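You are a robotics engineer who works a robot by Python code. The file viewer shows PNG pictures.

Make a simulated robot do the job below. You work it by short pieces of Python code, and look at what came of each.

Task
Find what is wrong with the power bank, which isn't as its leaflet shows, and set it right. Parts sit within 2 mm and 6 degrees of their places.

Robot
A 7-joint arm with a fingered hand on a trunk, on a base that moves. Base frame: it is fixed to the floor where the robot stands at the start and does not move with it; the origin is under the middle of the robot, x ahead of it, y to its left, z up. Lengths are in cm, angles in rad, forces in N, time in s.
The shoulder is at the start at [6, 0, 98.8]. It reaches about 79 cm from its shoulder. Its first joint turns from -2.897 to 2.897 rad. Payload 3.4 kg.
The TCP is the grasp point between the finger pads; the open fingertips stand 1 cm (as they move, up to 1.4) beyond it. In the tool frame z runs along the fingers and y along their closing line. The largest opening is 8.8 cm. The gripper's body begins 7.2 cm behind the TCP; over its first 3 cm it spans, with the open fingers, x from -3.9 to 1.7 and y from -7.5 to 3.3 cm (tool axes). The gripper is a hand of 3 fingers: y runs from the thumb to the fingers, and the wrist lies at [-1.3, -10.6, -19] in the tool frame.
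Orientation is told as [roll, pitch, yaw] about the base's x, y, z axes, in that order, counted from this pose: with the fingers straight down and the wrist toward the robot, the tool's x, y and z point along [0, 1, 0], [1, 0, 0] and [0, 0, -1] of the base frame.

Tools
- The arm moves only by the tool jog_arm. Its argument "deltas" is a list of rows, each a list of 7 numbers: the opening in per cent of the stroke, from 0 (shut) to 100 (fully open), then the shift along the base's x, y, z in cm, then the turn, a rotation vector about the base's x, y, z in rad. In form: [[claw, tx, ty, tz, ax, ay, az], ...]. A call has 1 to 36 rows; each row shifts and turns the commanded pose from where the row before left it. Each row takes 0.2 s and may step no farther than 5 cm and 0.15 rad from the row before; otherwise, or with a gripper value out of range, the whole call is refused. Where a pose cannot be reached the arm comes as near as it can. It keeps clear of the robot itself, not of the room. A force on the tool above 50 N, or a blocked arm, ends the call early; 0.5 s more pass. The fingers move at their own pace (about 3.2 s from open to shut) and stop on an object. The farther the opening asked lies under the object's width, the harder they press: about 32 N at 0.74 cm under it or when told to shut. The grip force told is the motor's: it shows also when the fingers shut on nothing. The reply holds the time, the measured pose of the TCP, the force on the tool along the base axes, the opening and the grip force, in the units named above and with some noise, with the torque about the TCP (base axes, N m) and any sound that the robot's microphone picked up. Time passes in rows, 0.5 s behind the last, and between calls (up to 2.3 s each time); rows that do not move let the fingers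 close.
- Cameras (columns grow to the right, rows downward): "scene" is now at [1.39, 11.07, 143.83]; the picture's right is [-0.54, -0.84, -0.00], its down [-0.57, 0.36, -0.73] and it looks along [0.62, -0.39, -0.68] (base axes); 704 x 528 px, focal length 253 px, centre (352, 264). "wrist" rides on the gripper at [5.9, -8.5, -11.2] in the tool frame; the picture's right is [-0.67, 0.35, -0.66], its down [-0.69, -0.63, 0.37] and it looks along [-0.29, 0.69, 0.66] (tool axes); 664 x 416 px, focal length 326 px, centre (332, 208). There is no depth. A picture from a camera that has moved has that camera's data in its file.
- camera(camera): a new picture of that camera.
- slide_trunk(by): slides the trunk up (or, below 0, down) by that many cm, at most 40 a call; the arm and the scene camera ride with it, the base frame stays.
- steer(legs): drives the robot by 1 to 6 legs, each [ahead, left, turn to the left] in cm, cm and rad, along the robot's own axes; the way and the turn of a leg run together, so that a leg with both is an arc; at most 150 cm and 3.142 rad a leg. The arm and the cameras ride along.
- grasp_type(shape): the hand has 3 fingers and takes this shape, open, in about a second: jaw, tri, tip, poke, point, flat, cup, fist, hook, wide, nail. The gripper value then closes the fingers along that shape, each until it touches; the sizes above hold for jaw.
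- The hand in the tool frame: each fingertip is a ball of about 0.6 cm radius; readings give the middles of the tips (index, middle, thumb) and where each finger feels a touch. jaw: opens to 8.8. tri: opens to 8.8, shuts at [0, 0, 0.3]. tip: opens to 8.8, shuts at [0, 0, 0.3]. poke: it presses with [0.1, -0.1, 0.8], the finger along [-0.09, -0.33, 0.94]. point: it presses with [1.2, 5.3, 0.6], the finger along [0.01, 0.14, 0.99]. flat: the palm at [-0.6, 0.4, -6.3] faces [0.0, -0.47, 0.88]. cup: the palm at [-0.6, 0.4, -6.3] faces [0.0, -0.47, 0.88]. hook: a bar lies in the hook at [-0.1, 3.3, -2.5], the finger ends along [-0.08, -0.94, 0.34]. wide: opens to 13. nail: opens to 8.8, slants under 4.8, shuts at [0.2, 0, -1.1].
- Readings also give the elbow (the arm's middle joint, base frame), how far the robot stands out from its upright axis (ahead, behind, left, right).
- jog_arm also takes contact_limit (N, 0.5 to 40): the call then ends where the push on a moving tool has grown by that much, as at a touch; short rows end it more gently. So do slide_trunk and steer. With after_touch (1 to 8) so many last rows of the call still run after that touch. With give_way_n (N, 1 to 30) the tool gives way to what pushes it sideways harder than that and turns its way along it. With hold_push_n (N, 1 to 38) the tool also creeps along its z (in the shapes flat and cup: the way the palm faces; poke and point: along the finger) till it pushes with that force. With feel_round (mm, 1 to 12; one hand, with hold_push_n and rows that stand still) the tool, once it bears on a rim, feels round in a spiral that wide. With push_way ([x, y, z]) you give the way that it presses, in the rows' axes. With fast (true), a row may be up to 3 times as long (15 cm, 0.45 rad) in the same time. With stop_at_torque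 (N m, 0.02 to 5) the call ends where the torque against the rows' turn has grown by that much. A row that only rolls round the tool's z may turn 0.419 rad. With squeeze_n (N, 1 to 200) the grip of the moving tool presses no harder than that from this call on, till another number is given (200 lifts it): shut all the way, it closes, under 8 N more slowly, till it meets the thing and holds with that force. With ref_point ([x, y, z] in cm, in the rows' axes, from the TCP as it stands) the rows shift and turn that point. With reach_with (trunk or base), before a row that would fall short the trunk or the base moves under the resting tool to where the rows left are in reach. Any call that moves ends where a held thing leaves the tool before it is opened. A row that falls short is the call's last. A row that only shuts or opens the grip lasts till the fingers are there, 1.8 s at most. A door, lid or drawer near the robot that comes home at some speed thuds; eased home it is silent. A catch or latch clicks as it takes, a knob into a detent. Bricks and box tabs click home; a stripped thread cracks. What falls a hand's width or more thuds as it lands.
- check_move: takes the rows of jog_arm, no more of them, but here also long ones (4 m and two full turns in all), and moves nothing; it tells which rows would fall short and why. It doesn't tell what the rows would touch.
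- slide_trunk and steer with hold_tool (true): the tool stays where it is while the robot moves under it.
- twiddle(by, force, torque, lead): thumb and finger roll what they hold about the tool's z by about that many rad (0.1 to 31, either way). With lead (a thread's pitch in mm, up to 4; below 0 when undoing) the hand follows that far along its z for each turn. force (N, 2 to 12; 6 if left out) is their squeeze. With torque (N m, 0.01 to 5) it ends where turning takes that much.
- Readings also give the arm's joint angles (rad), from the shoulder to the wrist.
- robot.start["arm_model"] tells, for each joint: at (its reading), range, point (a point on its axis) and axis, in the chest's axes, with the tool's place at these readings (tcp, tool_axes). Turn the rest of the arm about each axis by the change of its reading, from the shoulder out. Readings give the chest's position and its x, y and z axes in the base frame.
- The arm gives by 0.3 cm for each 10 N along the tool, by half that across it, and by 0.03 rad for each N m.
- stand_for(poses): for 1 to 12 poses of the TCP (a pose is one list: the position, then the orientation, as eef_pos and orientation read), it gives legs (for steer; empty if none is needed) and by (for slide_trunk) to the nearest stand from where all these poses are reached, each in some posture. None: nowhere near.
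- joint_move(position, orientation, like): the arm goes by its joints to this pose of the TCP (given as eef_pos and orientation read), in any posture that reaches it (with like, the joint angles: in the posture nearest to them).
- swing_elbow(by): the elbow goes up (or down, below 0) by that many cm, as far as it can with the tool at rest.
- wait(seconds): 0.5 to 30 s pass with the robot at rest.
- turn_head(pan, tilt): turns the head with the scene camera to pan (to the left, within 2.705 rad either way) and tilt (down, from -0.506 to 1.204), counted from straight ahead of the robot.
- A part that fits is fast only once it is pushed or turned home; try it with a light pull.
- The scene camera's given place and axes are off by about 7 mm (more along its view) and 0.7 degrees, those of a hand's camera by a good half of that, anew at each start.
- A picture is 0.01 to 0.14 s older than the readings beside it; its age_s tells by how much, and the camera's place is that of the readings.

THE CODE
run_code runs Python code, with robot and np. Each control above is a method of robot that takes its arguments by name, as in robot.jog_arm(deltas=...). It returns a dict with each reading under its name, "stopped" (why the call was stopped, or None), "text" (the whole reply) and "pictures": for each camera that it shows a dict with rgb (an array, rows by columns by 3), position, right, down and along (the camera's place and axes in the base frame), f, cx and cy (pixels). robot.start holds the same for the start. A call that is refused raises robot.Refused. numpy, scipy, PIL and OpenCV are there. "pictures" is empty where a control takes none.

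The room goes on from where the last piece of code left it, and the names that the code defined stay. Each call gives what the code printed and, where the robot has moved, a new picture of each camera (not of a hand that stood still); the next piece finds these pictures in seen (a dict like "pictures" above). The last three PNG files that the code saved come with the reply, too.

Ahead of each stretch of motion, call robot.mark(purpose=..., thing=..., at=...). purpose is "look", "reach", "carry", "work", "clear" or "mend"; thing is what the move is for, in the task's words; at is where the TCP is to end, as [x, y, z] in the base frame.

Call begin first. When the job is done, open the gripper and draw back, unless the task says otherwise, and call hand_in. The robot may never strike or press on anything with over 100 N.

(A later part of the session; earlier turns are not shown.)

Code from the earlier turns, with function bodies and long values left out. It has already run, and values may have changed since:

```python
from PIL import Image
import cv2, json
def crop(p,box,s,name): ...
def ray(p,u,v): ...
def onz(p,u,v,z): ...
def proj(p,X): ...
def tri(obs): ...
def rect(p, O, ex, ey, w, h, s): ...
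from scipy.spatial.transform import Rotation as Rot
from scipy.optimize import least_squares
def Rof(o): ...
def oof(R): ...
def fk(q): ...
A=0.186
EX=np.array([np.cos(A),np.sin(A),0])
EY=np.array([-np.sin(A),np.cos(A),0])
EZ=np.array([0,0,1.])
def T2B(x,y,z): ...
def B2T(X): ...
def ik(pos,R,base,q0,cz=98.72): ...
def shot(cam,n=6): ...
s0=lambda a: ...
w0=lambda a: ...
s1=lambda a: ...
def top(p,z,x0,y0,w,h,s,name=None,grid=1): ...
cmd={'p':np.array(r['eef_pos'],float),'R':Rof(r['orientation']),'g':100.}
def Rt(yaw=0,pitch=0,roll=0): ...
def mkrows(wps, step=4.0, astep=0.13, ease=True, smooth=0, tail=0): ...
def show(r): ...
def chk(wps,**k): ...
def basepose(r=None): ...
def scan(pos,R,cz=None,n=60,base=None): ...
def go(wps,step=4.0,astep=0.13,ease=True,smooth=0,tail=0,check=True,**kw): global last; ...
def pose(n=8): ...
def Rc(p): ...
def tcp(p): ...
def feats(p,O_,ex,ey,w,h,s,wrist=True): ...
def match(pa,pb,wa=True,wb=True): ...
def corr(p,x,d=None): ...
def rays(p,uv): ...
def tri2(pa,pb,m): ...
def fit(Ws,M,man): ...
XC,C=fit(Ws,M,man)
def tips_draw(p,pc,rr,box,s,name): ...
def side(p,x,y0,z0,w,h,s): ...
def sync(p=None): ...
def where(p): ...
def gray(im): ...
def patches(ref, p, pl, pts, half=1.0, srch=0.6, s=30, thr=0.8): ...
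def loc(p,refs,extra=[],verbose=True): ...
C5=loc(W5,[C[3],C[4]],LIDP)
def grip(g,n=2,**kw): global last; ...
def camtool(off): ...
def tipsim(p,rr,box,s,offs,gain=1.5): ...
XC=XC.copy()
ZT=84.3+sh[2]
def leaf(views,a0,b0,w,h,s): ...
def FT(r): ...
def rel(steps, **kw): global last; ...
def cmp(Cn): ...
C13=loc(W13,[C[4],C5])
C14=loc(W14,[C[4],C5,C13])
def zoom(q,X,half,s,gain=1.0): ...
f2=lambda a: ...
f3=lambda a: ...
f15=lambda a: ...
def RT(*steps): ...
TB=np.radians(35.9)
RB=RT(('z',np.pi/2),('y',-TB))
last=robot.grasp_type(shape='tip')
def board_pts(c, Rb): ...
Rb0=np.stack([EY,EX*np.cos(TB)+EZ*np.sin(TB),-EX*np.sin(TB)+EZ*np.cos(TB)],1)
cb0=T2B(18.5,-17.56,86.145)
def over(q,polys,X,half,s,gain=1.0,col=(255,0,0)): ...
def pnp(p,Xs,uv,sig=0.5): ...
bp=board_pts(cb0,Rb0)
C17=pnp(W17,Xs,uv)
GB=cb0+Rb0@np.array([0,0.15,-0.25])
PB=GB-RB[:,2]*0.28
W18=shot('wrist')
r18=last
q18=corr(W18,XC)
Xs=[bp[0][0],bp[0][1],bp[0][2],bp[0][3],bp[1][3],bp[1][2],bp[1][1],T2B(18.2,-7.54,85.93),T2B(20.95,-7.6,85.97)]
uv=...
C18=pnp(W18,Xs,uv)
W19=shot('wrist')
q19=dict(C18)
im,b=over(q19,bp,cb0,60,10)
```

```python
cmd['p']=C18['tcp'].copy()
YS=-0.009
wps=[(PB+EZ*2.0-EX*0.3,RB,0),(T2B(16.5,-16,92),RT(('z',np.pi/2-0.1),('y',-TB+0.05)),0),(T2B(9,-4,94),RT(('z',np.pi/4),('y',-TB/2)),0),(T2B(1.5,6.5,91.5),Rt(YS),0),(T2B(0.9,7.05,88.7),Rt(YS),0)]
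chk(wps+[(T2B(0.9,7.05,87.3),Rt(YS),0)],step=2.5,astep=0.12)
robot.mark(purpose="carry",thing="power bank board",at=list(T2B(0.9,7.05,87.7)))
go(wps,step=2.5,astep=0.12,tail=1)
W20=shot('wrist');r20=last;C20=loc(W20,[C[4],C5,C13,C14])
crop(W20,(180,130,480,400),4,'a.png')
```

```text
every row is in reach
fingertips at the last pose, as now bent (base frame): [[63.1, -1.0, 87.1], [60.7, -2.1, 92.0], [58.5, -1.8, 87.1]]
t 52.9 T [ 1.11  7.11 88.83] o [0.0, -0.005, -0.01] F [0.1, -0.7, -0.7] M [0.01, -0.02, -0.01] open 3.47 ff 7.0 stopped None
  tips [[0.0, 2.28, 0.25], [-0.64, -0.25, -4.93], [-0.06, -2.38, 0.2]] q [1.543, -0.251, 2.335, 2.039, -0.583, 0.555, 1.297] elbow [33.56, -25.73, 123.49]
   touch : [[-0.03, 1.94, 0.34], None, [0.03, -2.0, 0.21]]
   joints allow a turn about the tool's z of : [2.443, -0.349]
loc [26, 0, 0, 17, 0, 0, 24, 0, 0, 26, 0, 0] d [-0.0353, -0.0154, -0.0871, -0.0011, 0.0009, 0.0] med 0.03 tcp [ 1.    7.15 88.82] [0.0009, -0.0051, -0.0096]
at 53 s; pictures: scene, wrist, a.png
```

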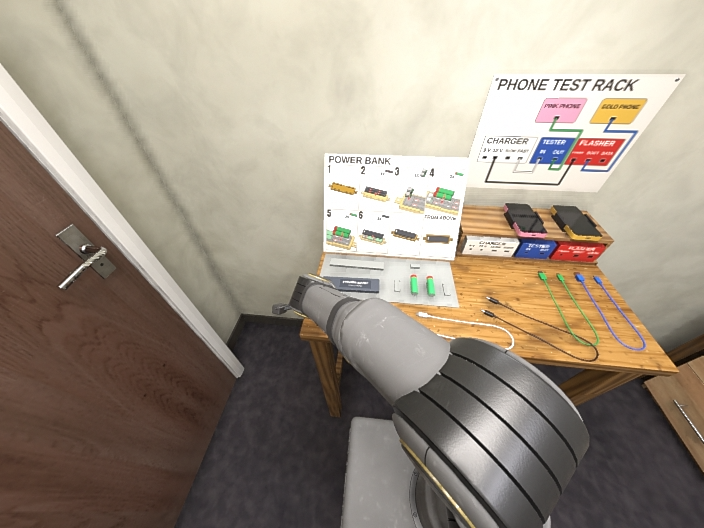

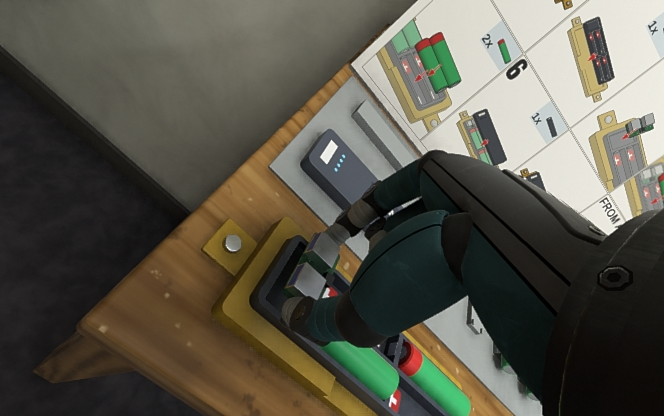

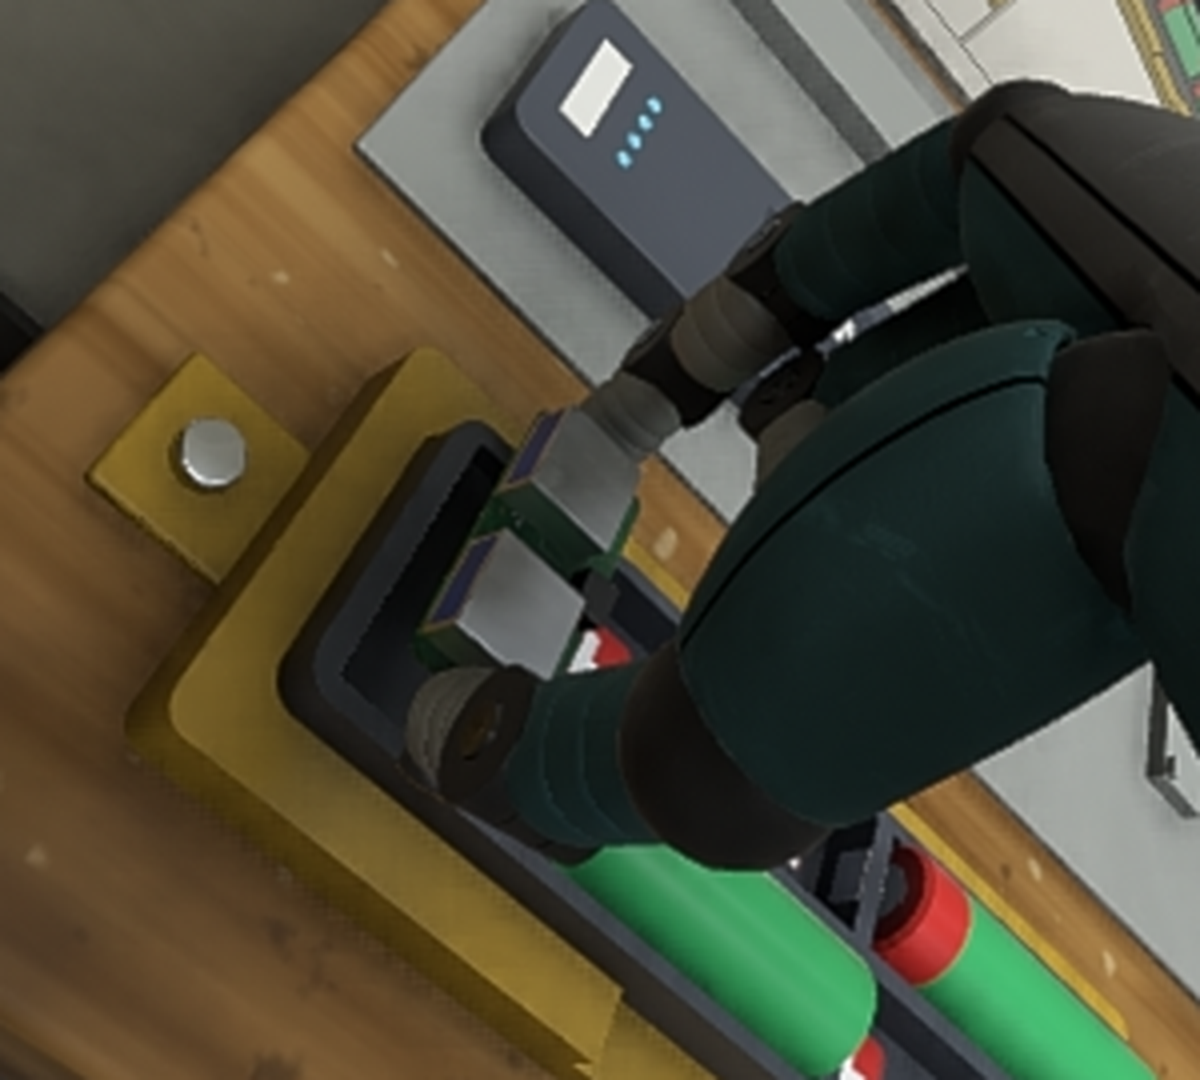

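```python
ZR=86.88
def rectp(cx,cy,lx_,ly_,z,yaw=YS):
    c,s=np.cos(yaw),np.sin(yaw)
    return np.array([T2B(cx+c*a*lx_/2-s*b*ly_/2,cy+s*a*lx_/2+c*b*ly_/2,z) for a,b in ((1,1),(1,-1),(-1,-1),(-1,1))])
POCK=[rectp(0.865,6.99,3.93,2.03,ZR),rectp(1.91,2.28,1.87,6.61,ZR),rectp(-0.27,2.31,1.87,6.61,ZR),rectp(1.85,-4.71,1.87,6.61,ZR),rectp(-0.33,-4.68,1.87,6.61,ZR),rectp(0.81,0.02,4.6,16.84,ZR)]
WP=[T2B(a,b,ZT) for a,b in [(4.3,10.3),(5.6,9.6),(5.3,2.9),(-4,10.7),(-4.4,9.3),(-3.2,7.8)]]+[T2B(0.87+a,10.6+b,85.13) for a in (-1,1) for b in (0.9,)]
C20=loc(W20,[C[4],C5,C13,C14],WP)
bt=C18['R'].T@(cb0-C18['tcp']);Rbt=C18['R'].T@Rb0
bp20=board_pts(C20['tcp']+C20['R']@bt,C20['R']@Rbt)
im,b=over(C20,bp20+POCK,T2B(0.86,7,87.6),55,11,2.0);print(b);Image.fromarray(im).save('a.png')
im,b=zoom(C20,T2B(0.86,7,87.6),55,11,2.5);Image.fromarray(im).save('b.png')
```

```text
loc [26, 0, 1, 17, 0, 1, 24, 0, 1, 26, 0, 0] d [-0.0425, -0.037, -0.0917, -0.0009, 0.0007, 0.0005] med 0.03 tcp [ 0.99  7.13 88.82] [0.001, -0.0053, -0.0091]
(251, 221, 361, 331)
at 53 s; pictures: a.png, b.png
```

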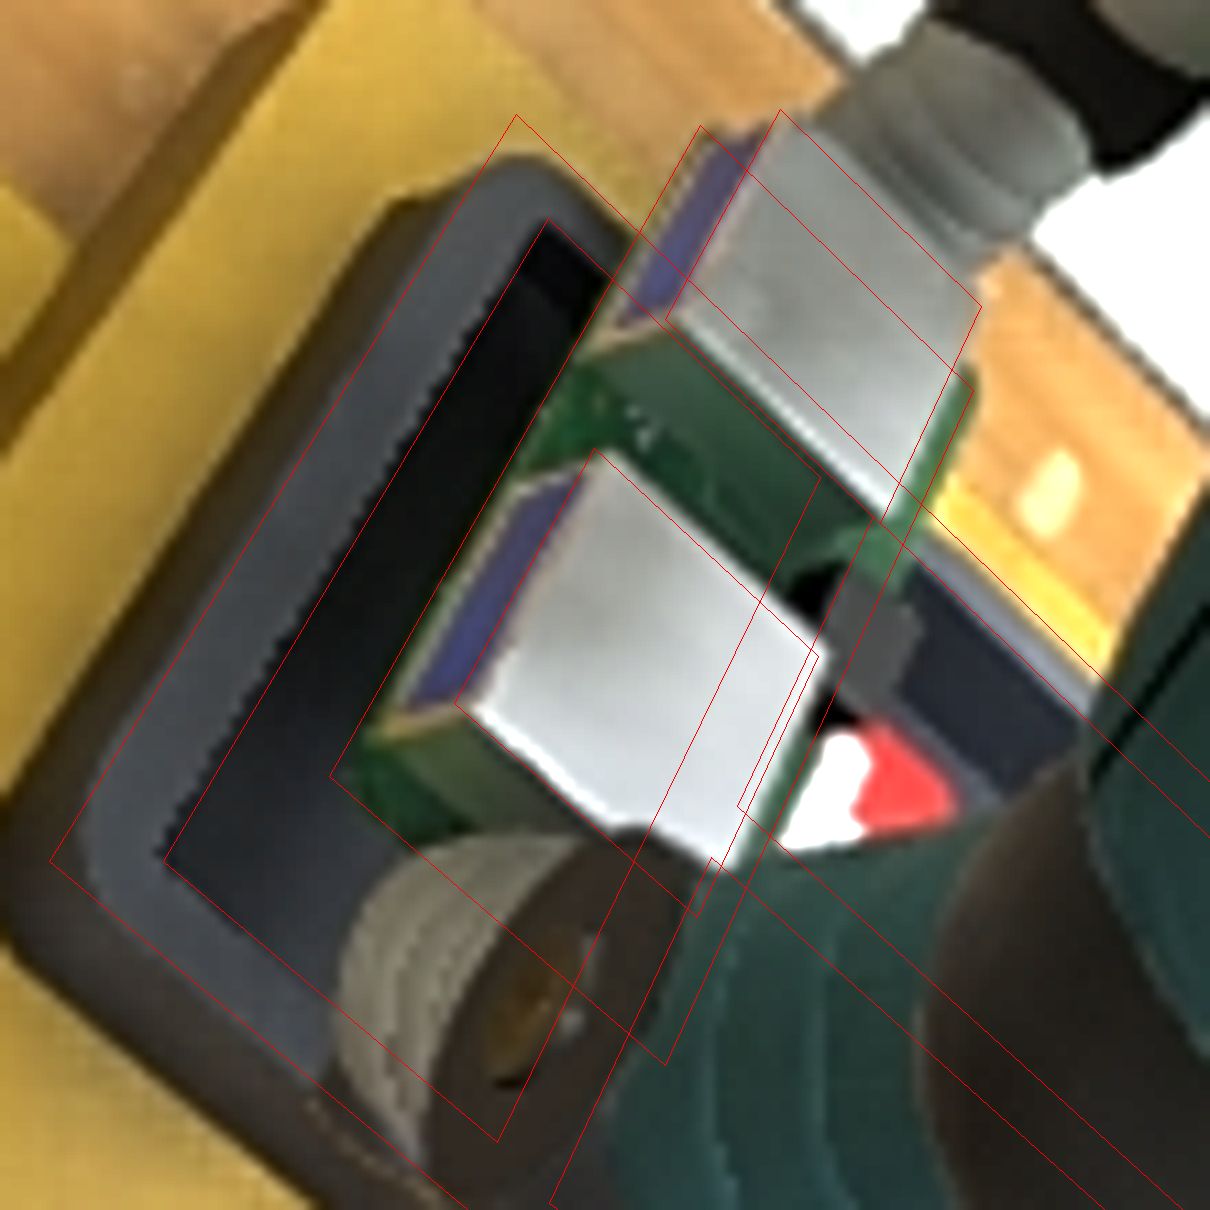

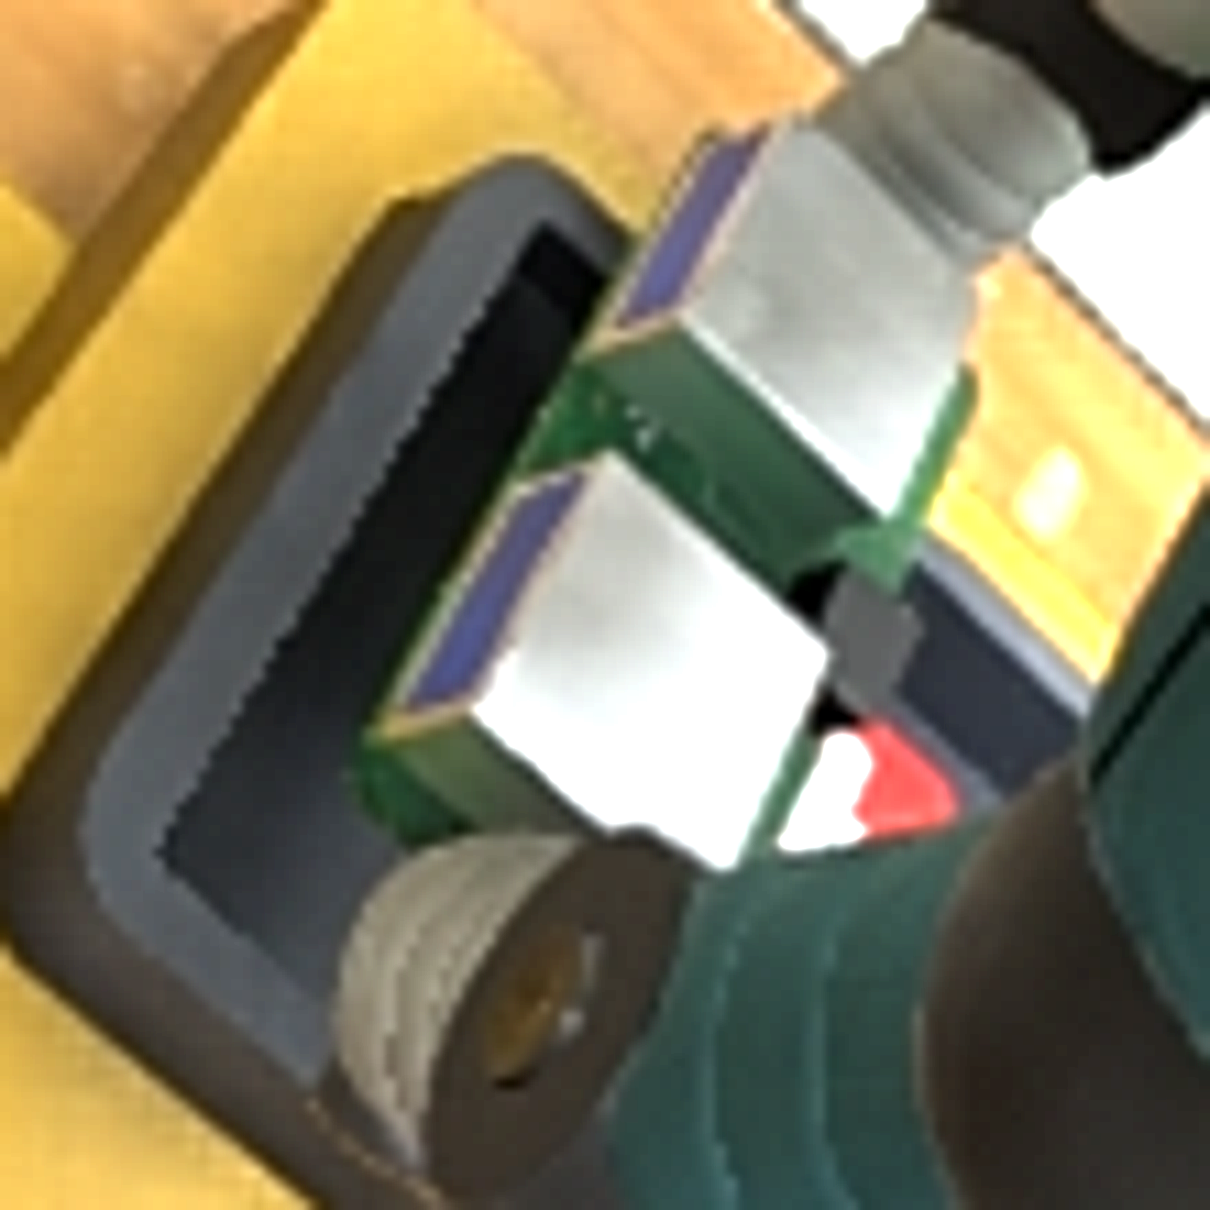

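```python
cmd['p']=C20['tcp'].copy()
go([(T2B(0.905,7.07,88.2),Rt(YS),0),(T2B(0.905,7.07,87.35),Rt(YS),0)],step=0.18,contact_limit=2.5);FT(last)
W21=shot('wrist');r21=last;C21=loc(W21,[C[4],C5,C13,C20],WP)
bp21=board_pts(C21['tcp']+C21['R']@bt,C21['R']@Rbt)
im,b=over(C21,bp21+POCK[:1],T2B(0.86,7,87.3),55,11,2.0);print(b);Image.fromarray(im).save('a.png')
im,b=zoom(C21,T2B(0.86,7,87.3),55,11,2.8);Image.fromarray(im).save('b.png')
```

```text
t 55.3 T [ 0.92  6.9  87.92] o [-0.001, -0.007, -0.008] F [-0.3, -0.1, 0.0] M [0.01, 0.01, -0.01] open 3.5 ff 6.8 stopped stopped in row 9: the force on the tool changed by as much as was asked; the commanded pose now lies on the row's line, as far along as the tool got
  tips [[0.0, 2.28, 0.25], [-0.64, -0.25, -4.93], [-0.06, -2.38, 0.2]] q [1.433, -0.312, 2.206, 2.053, -0.487, 0.503, 1.241] elbow [32.63, -24.42, 122.9]
   touch : [[-0.01, 1.91, 0.4], None, [0.03, -2.03, 0.13]]
   joints allow a turn about the tool's z of : [2.443, -0.349]
   stopped in row 9 : the force on the tool changed by as much as was asked; the commanded pose now lies on the row's line, as far along as the tool got
   F_table [-0.31 -0.04  0.  ] M_table [ 0.01  0.01 -0.01]
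loc [25, 0, 1, 17, 0, 1, 24, 0, 2, 28, 2, 6] d [-0.0861, -0.0391, -0.056, -0.0005, 0.0001, 0.002] med 0.04 tcp [ 0.91  7.11 87.8 ] [0.0002, -0.0061, -0.0076]
(261, 216, 371, 326)
at 55 s; pictures: scene, wrist, a.png, b.png
```

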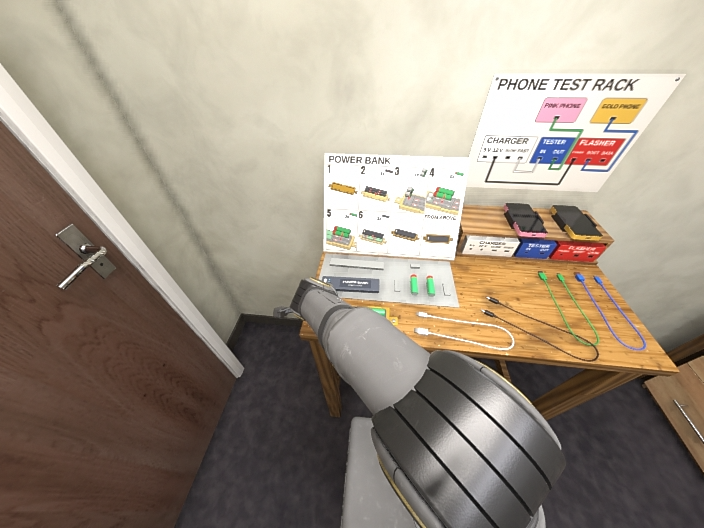

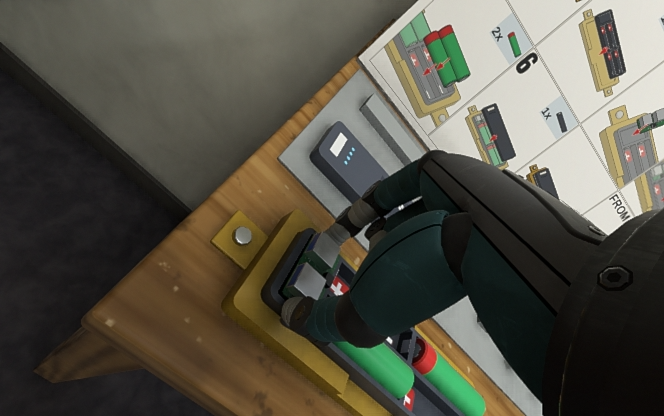

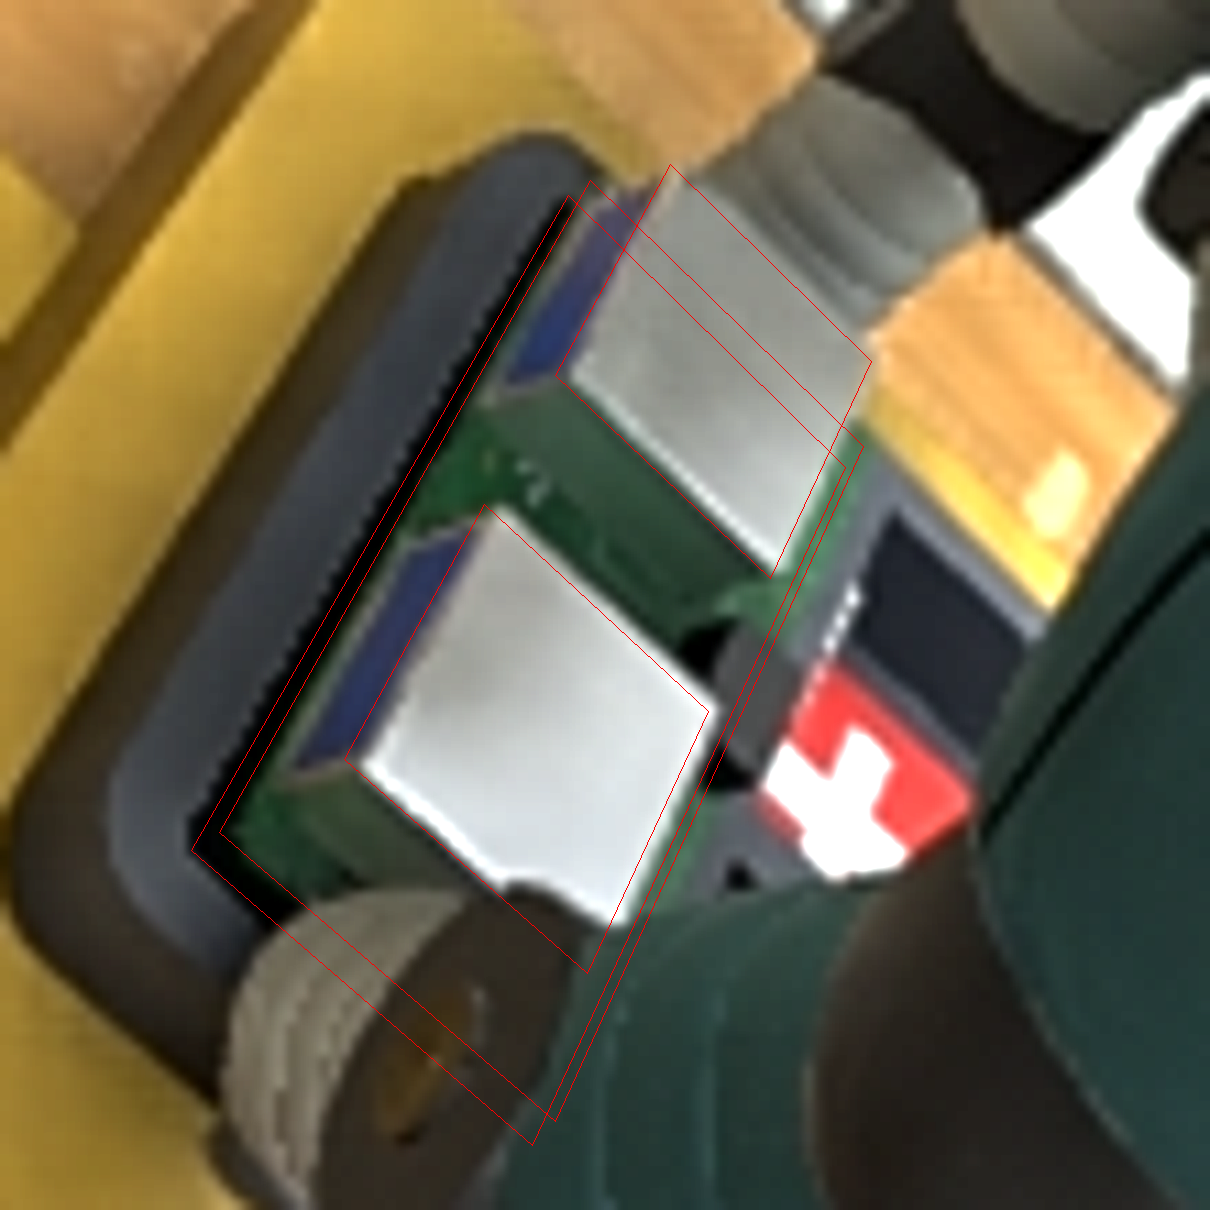

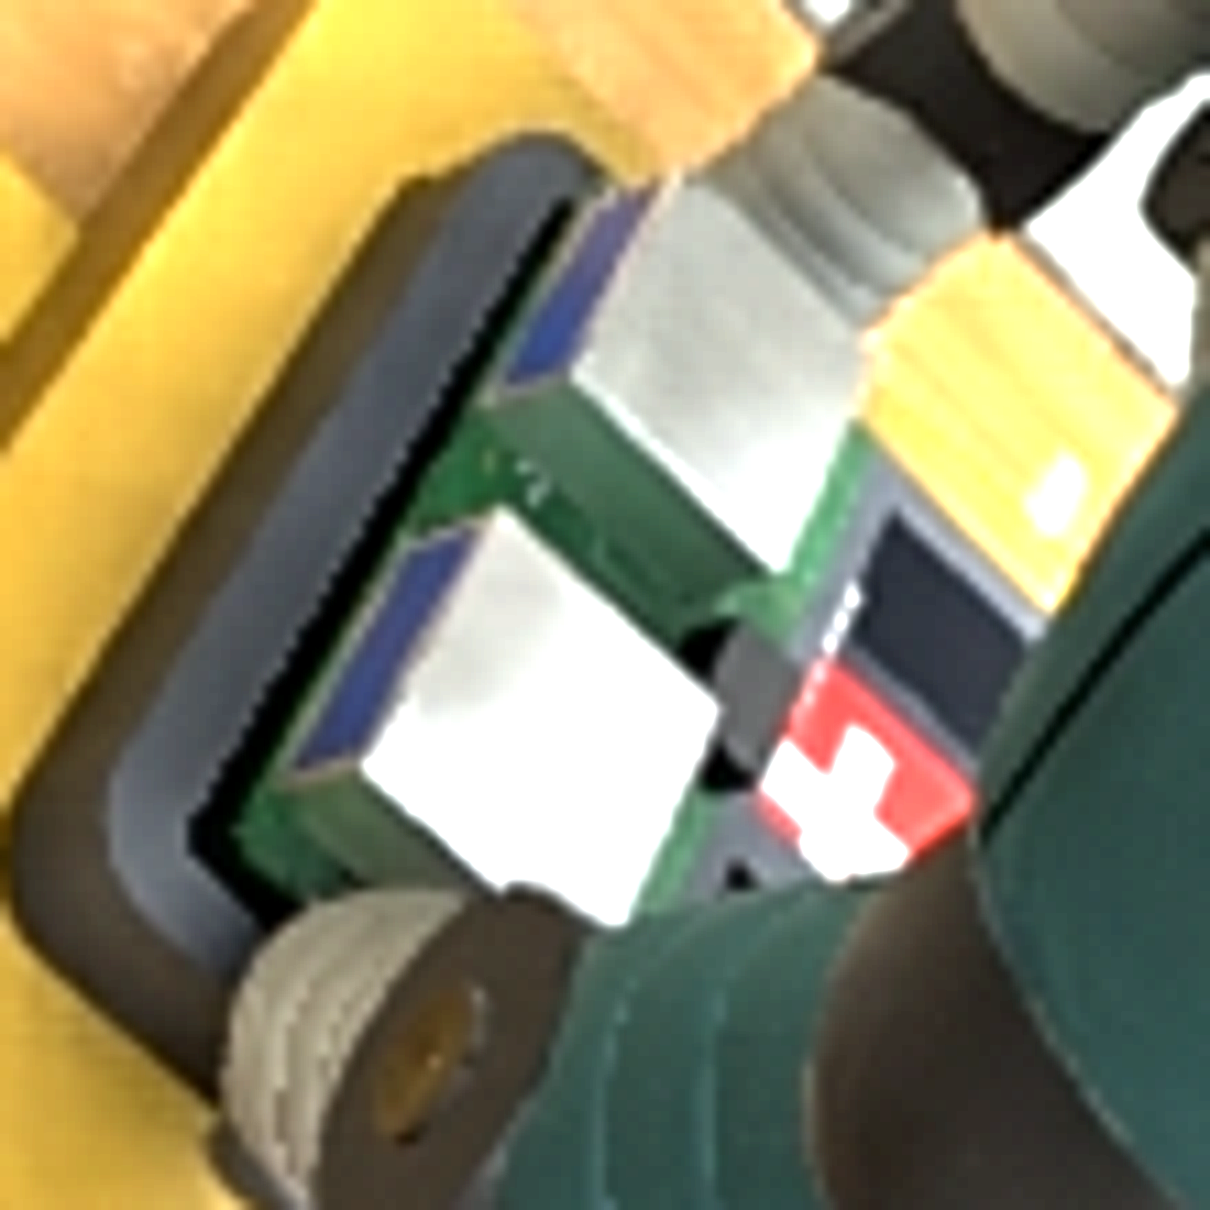

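```python
rel([[38,0,0,-0.06],[42,0,0,0],[45,0,0,0],[48,0,0,0],[52,0,0,0.1]])
W22=shot('wrist');r22=last;C22=loc(W22,[C[4],C13,C20],WP)
Rbs=Rot.from_euler('z',A+YS).as_matrix()@np.array([[1,0,0],[0,-1,0],[0,0,1.]]).T
bseat=lambda z:board_pts(T2B(0.865,6.99+0.275,z),Rbs)
im,b=over(C22,bseat(87.3)[:2]+POCK[:1],T2B(0.86,7,87.3),55,11,2.0);print(b);Image.fromarray(im).save('a.png')
```

```text
t 57.2 T [ 0.92  6.9  87.91] o [-0.001, -0.006, -0.008] F [0.5, -0.6, 0.0] M [0.0, 0.0, 0.01] open 4.49 ff 0.0 stopped None
  tips [[-0.03, 2.85, 0.27], [-0.72, -0.39, -4.22], [-0.09, -3.05, 0.18]] q [1.433, -0.312, 2.206, 2.051, -0.485, 0.503, 1.239] elbow [32.63, -24.42, 122.9]
   joints allow a turn about the tool's z of : [2.443, -0.349]
   F_table [ 0.38 -0.68  0.  ] M_table [0.   0.   0.01]
loc [25, 0, 1, 24, 0, 2, 28, 2, 6] d [-0.0932, -0.0368, -0.0417, -0.0005, 0.0003, 0.0021] med 0.05 tcp [ 0.9   7.11 87.79] [0.0002, -0.0052, -0.0078]
(261, 216, 371, 326)
at 57 s; pictures: scene, wrist, a.png
```

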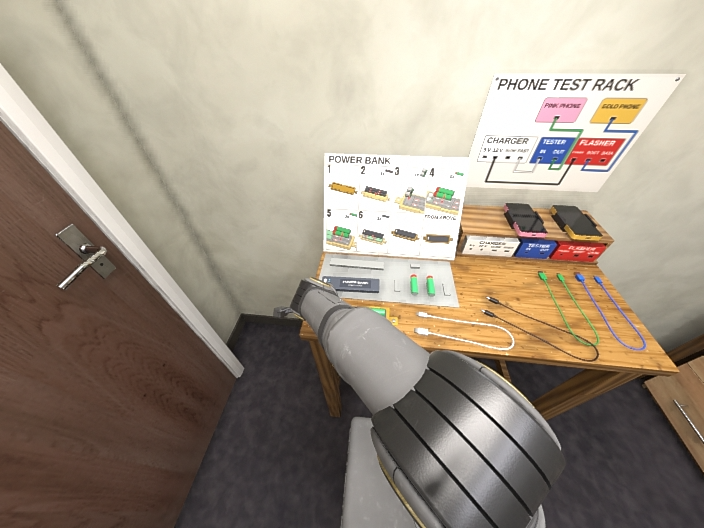

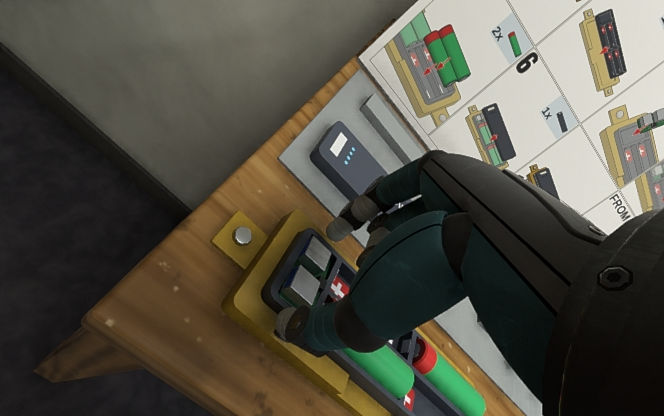

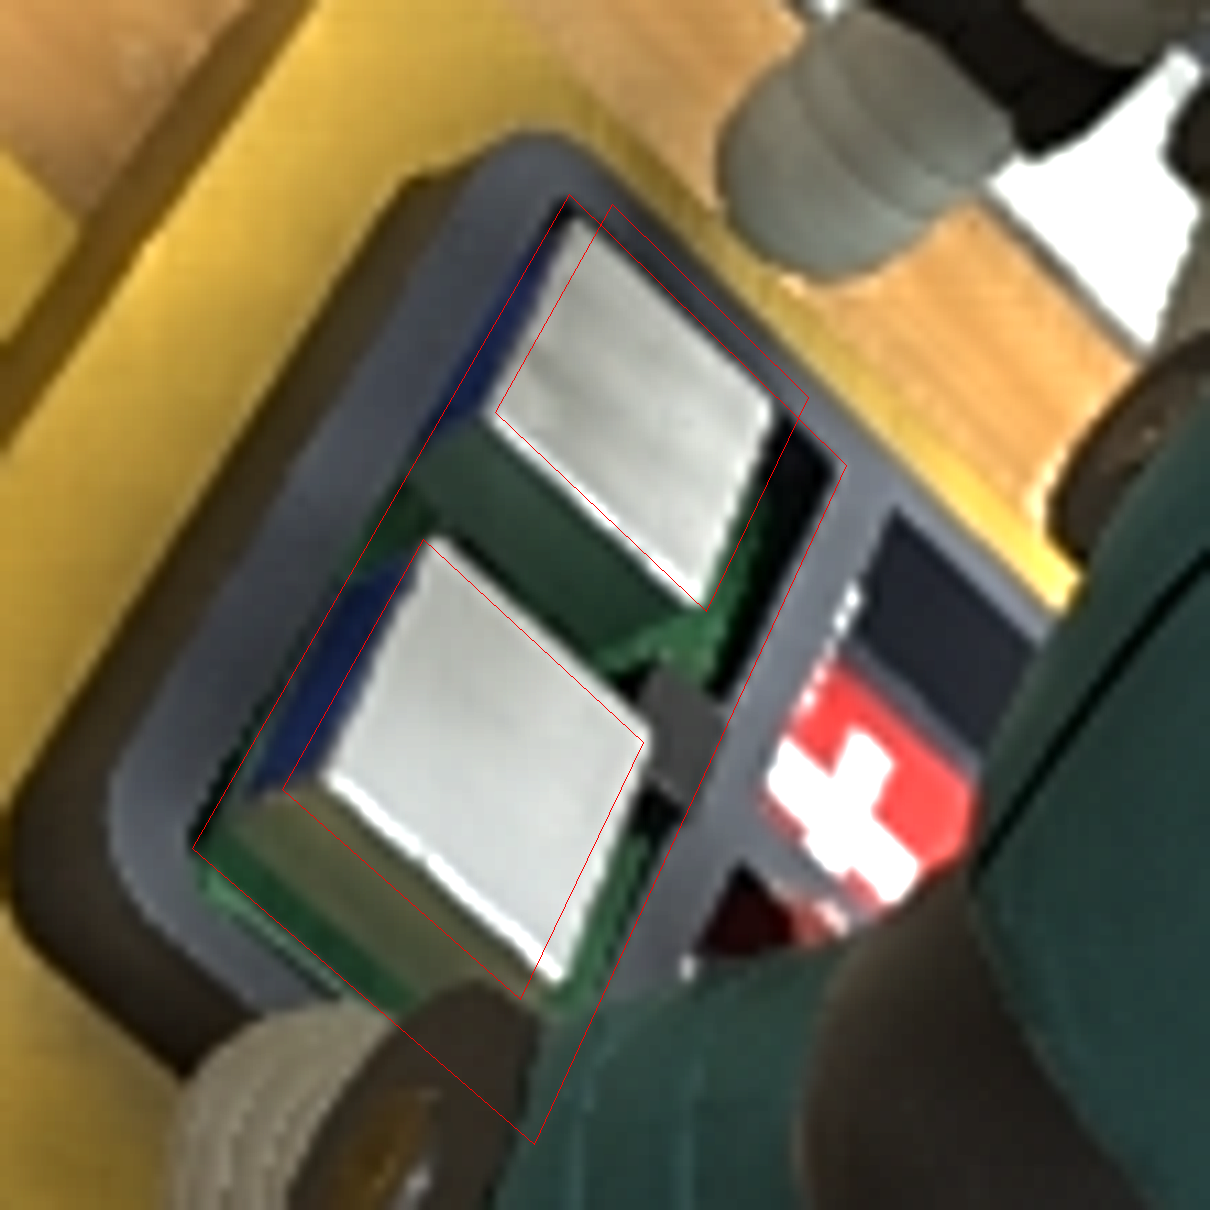

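```python
robot.mark(purpose="work",thing="power bank board",at=list(T2B(1.5,7.05,87.85)))
rel([[52,0.15,-0.02,0.03]]*2+[[52,0.08,0,0]]*6+[[52,-0.3,0,0.0],[52,0,0,0]],contact_limit=1.5,after_touch=2)
W23=shot('wrist');r23=last;C23=loc(W23,[C[4],C13,C20],WP)
im,b=over(C23,bseat(87.3)[:2]+POCK[:1],T2B(0.86,7,87.3),55,11,2.0);print(b);Image.fromarray(im).save('a.png')
```

```text
t 59.4 T [ 1.41  6.74 87.9 ] o [-0.001, -0.006, -0.008] F [1.3, -0.7, -1.1] M [0.02, 0.01, 0.02] open 4.52 ff 0.0 stopped None
  tips [[0.01, 2.9, 0.29], [-0.72, -0.36, -3.9], [-0.09, -3.05, 0.18]] q [1.454, -0.319, 2.211, 2.044, -0.469, 0.496, 1.215] elbow [32.53, -24.07, 123.02]
   joints allow a turn about the tool's z of : [2.443, -0.349]
   F_table [ 1.15 -0.93 -1.1 ] M_table [0.02 0.01 0.02]
loc [25, 0, 3, 23, 0, 3, 28, 2, 6] d [-0.0244, -0.0444, -0.0479, -0.0004, 0.0007, 0.001] med 0.06 tcp [ 1.38  6.94 87.82] [0.0003, -0.0051, -0.0077]
(254, 222, 364, 332)
at 59 s; pictures: scene, wrist, a.png
```

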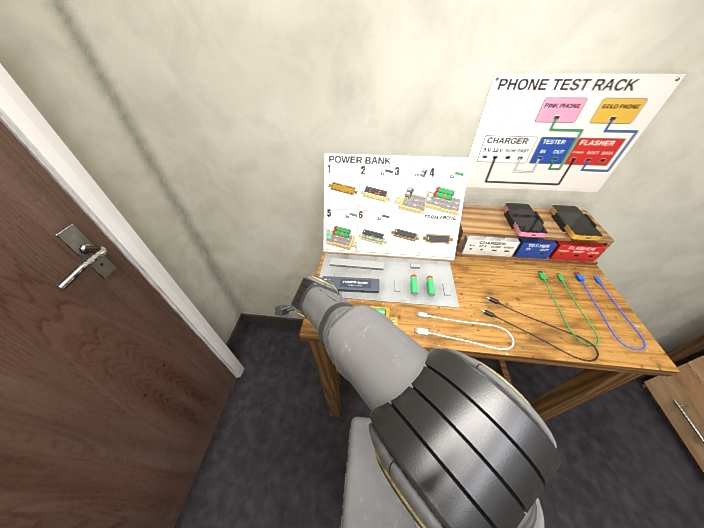

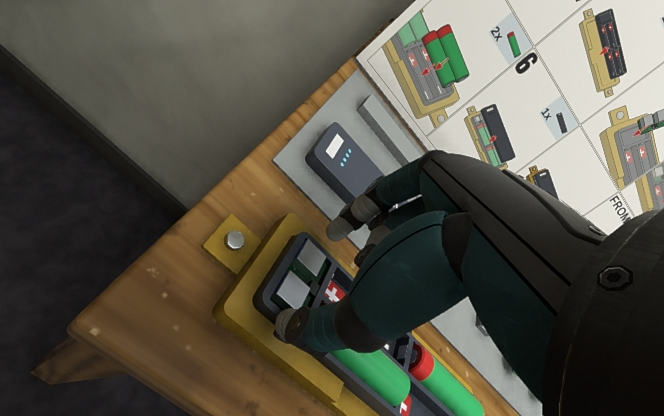

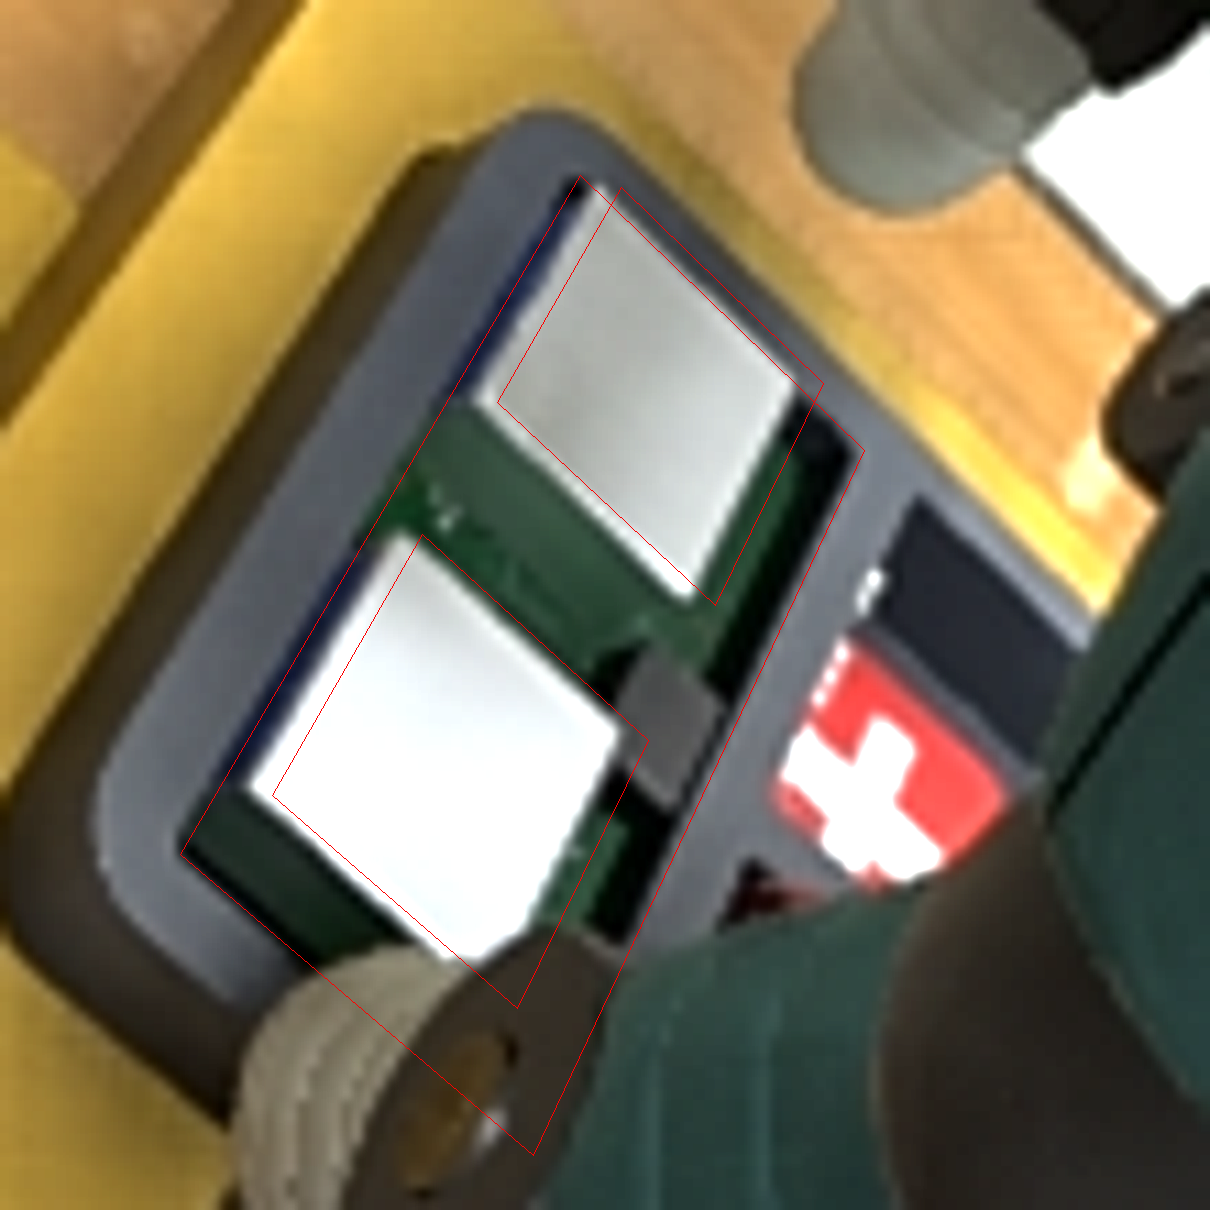

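```python
cmd['p']=C23['tcp'].copy()
robot.mark(purpose="work",thing="power bank board",at=list(T2B(0.9,7.15,88.1)))
rel([[48,-0.1,0.05,0.45],[36,-0.2,0.08,0.2],[24,-0.18,0.07,0],[15,0,0,0],[15,0,0,-0.15]])
rel([[15,0,0,0]]*7,hold_push_n=10)
W24=shot('wrist');r24=last;C24=loc(W24,[C[4],C13,C20],WP)
im,b=over(C24,bseat(87.2)[:2]+POCK[:1],T2B(0.86,7,87.3),55,11,2.0);print(b);Image.fromarray(im).save('a.png')
```

```text
t 61.9 T [ 1.05  7.03 88.35] o [-0.001, -0.006, -0.008] F [0.3, 0.0, -0.1] M [0.02, -0.01, -0.04] open 1.3 ff 0.0 stopped None
  tips [[0.09, 1.19, 0.34], [-0.72, -0.36, -3.9], [0.0, -1.26, 0.22]] q [1.426, -0.304, 2.197, 2.042, -0.478, 0.518, 1.225] elbow [32.57, -24.8, 123.08]
   joints allow a turn about the tool's z of : [2.443, -0.349]
   F_table [ 0.29 -0.06 -0.1 ] M_table [ 0.02 -0.01 -0.04]
t 63.9 T [ 0.96  7.12 88.32] o [0.001, -0.006, -0.003] F [-0.3, -1.0, 9.5] M [0.02, 0.06, 0.0] open 1.38 ff 0.1 stopped None
  tips [[0.03, 1.19, 0.34], [-0.72, -0.36, -3.9], [0.0, -1.26, 0.22]] q [1.431, -0.309, 2.201, 2.039, -0.468, 0.513, 1.216] elbow [32.28, -24.41, 122.76]
   mean force : [-0.13, -0.13, 9.36]
   touch : [[0.4, 1.44, 0.92], None, [0.32, -1.45, 0.88]]
   joints allow a turn about the tool's z of : [2.443, -0.349]
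   F_table [-0.15 -0.1   9.36] M_table [0.03 0.06 0.  ]
loc [25, 0, 1, 23, 0, 2, 30, 2, 6] d [0.0173, -0.0354, -0.2074, -0.0007, -0.0002, 0.0008] med 0.05 tcp [ 0.98  7.23 88.28] [0.0037, -0.0041, -0.0065]
(256, 221, 366, 331)
at 64 s; pictures: scene, wrist, a.png
```

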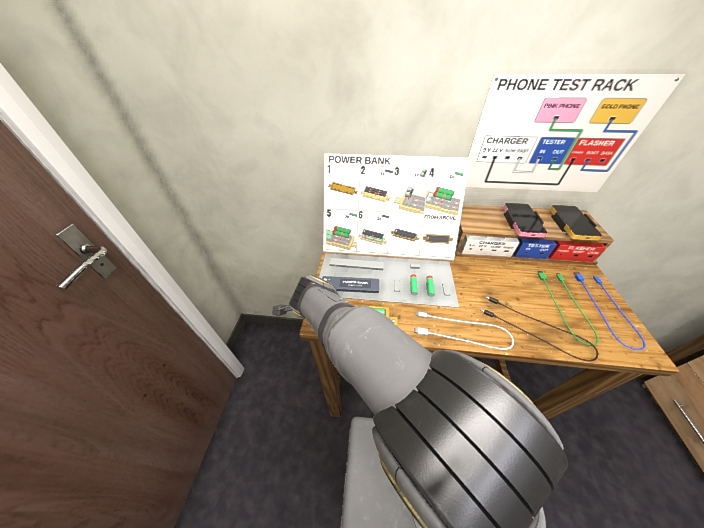

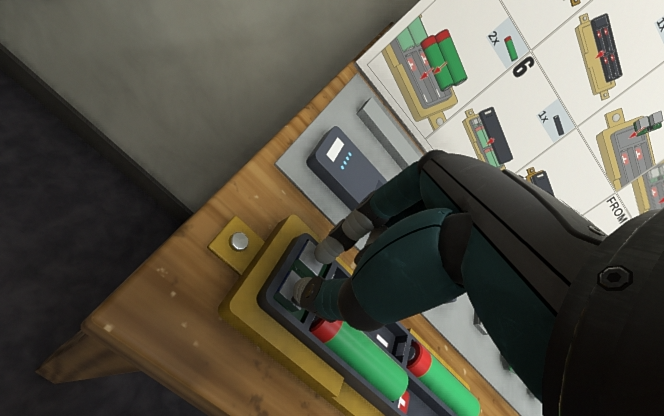

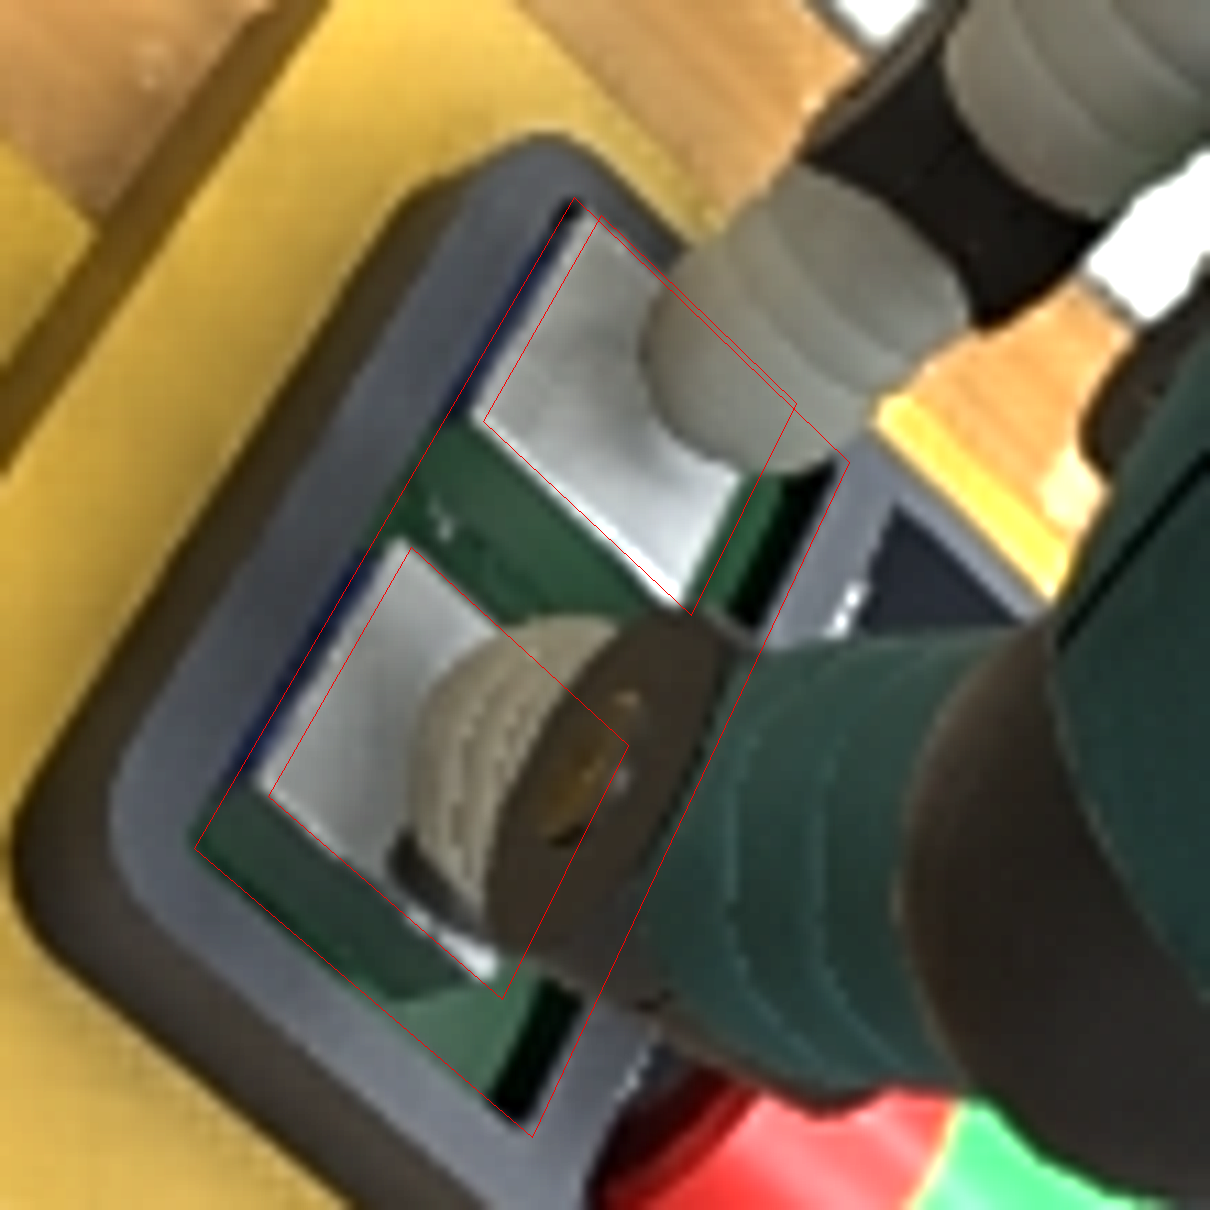

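```python
e1,_=tri([(C17,190+226/6,100+203/6),(C18,140+607/4,20+66/4),(C[2],177.5,97)]);print(B2T(e1),_)
e2,_=tri([(C17,150,194.5),(C18,140+236/4,20+270/4),(C[2],211.5,130)]);print(B2T(e2),_)
from scipy.ndimage import map_coordinates as mc
def samp(q,uv):
    im=np.asarray(q['rgb'],float);return np.stack([mc(im[...,k],[uv[...,1]-0.5,uv[...,0]-0.5],order=1) for k in range(3)],-1)
def sil(q,e,a,r,ts):
    out=[]
    o=q['position'];w=(o-e)-((o-e)@a)*a;D=np.linalg.norm(w);w/=D;b=np.cross(a,w)
    for sg in (1,-1):
        n=w*r/D+sg*b*np.sqrt(1-(r/D)**2)
        for t in ts:
            ss=np.linspace(0.55,1.3,60);uv=proj(q,e+a*t+np.outer(ss,n))
            if (uv<1).any() or (uv[:,1]>414).any(): continue
            c=samp(q,uv);g=c[:,1]-c[:,0]
            g0,g1=np.median(g[:8]),np.median(g[-8:])
            if g0-g1<8: continue
            d=-np.gradient(cv2.GaussianBlur(g[None],(0,0),2)[0]);k=np.argmax(d)
            if 3<k<56: out.append(uv[k])
    return np.array(out).reshape(-1,2)
def cylfit(views,e,a,ts=np.linspace(0.6,5,12)):
    for it in range(3):
        pts=[(q,sil(q,e,a,0.9,ts)) for q in views]
        b1=np.cross(a,EZ);b1/=np.linalg.norm(b1);b2=np.cross(b1,a)
        def un(x):
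            aa=a+b1*x[2]+b2*x[3];return e+b1*x[0]+b2*x[1],aa/np.linalg.norm(aa)
        def f(x):
            ee,aa=un(x);res=[]
            for q,uv in pts:
                if len(uv)==0: continue
                n=np.cross(rays(q,uv),aa);n/=np.linalg.norm(n,axis=1,keepdims=True)
                res.append(np.abs(n@(ee-q['position']))-x[4])
            return np.concatenate(res+[[(x[4]-0.9)*1]])
        s=least_squares(f,[0,0,0,0,0.9],loss='soft_l1',f_scale=0.02);e,a=un(s.x)
    print('cyl end',B2T(e),'mid',B2T(e+a*3.22),'dir',np.round([a@EX,a@EY,a[2]],4).tolist(),'r',round(s.x[4],3),'rms',np.std(s.fun).round(3),len(s.fun))
    return e,a
e1,a1=cylfit([C[2],C17,C18],e1,EX.copy());e2,a2=cylfit([C[2],C17,C18],e2,EX.copy())
def cyl_polys(e,a,r=0.9,ts=(0,5.4,6.4)):
    b1=np.cross(a,EZ);b1/=np.linalg.norm(b1);b2=np.cross(b1,a);th=np.linspace(0,2*np.pi,40)
    return [e+a*t+r*(np.outer(np.cos(th),b1)+np.outer(np.sin(th),b2)) for t in ts]
im,b=over(C17,cyl_polys(e1,a1)+cyl_polys(e2,a2),(e1+e2)/2+EX*3,110,5);Image.fromarray(im).save('a.png')
cmd['p']=C24['tcp']-EZ*0.28;cmd['R']=Rt(YS)
m1=e1+a1*3.22
chk([(T2B(1,7,92),Rt(),30),(m1+EZ*6,Rt(-np.pi/2),60),(m1+EZ*0.3,Rt(-np.pi/2),40)],astep=0.14)
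```

```text
[  8.92 -16.16  86.54] [0.05018818298451067, 0.032913141975931155, 0.025949350659392367]
[  8.85 -20.81  86.59] [0.014644445203996246, 0.03847530887000804, 0.026315858085953357]
cyl end [  8.92 -16.17  86.55] mid [ 12.14 -16.21  86.55] dir [0.9999, -0.0132, 0.0001] r 0.876 rms 0.032 73
cyl end [  8.85 -20.76  86.55] mid [ 12.07 -20.81  86.55] dir [0.9999, -0.0134, -0.0022] r 0.884 rms 0.023 73
every row is in reach
fingertips at the last pose, as now bent (base frame): [[76.4, -23.5, 86.4], [75.4, -22.1, 90.7], [75.9, -21.0, 86.5]]
at 64 s; pictures: scene, wrist, a.png
```

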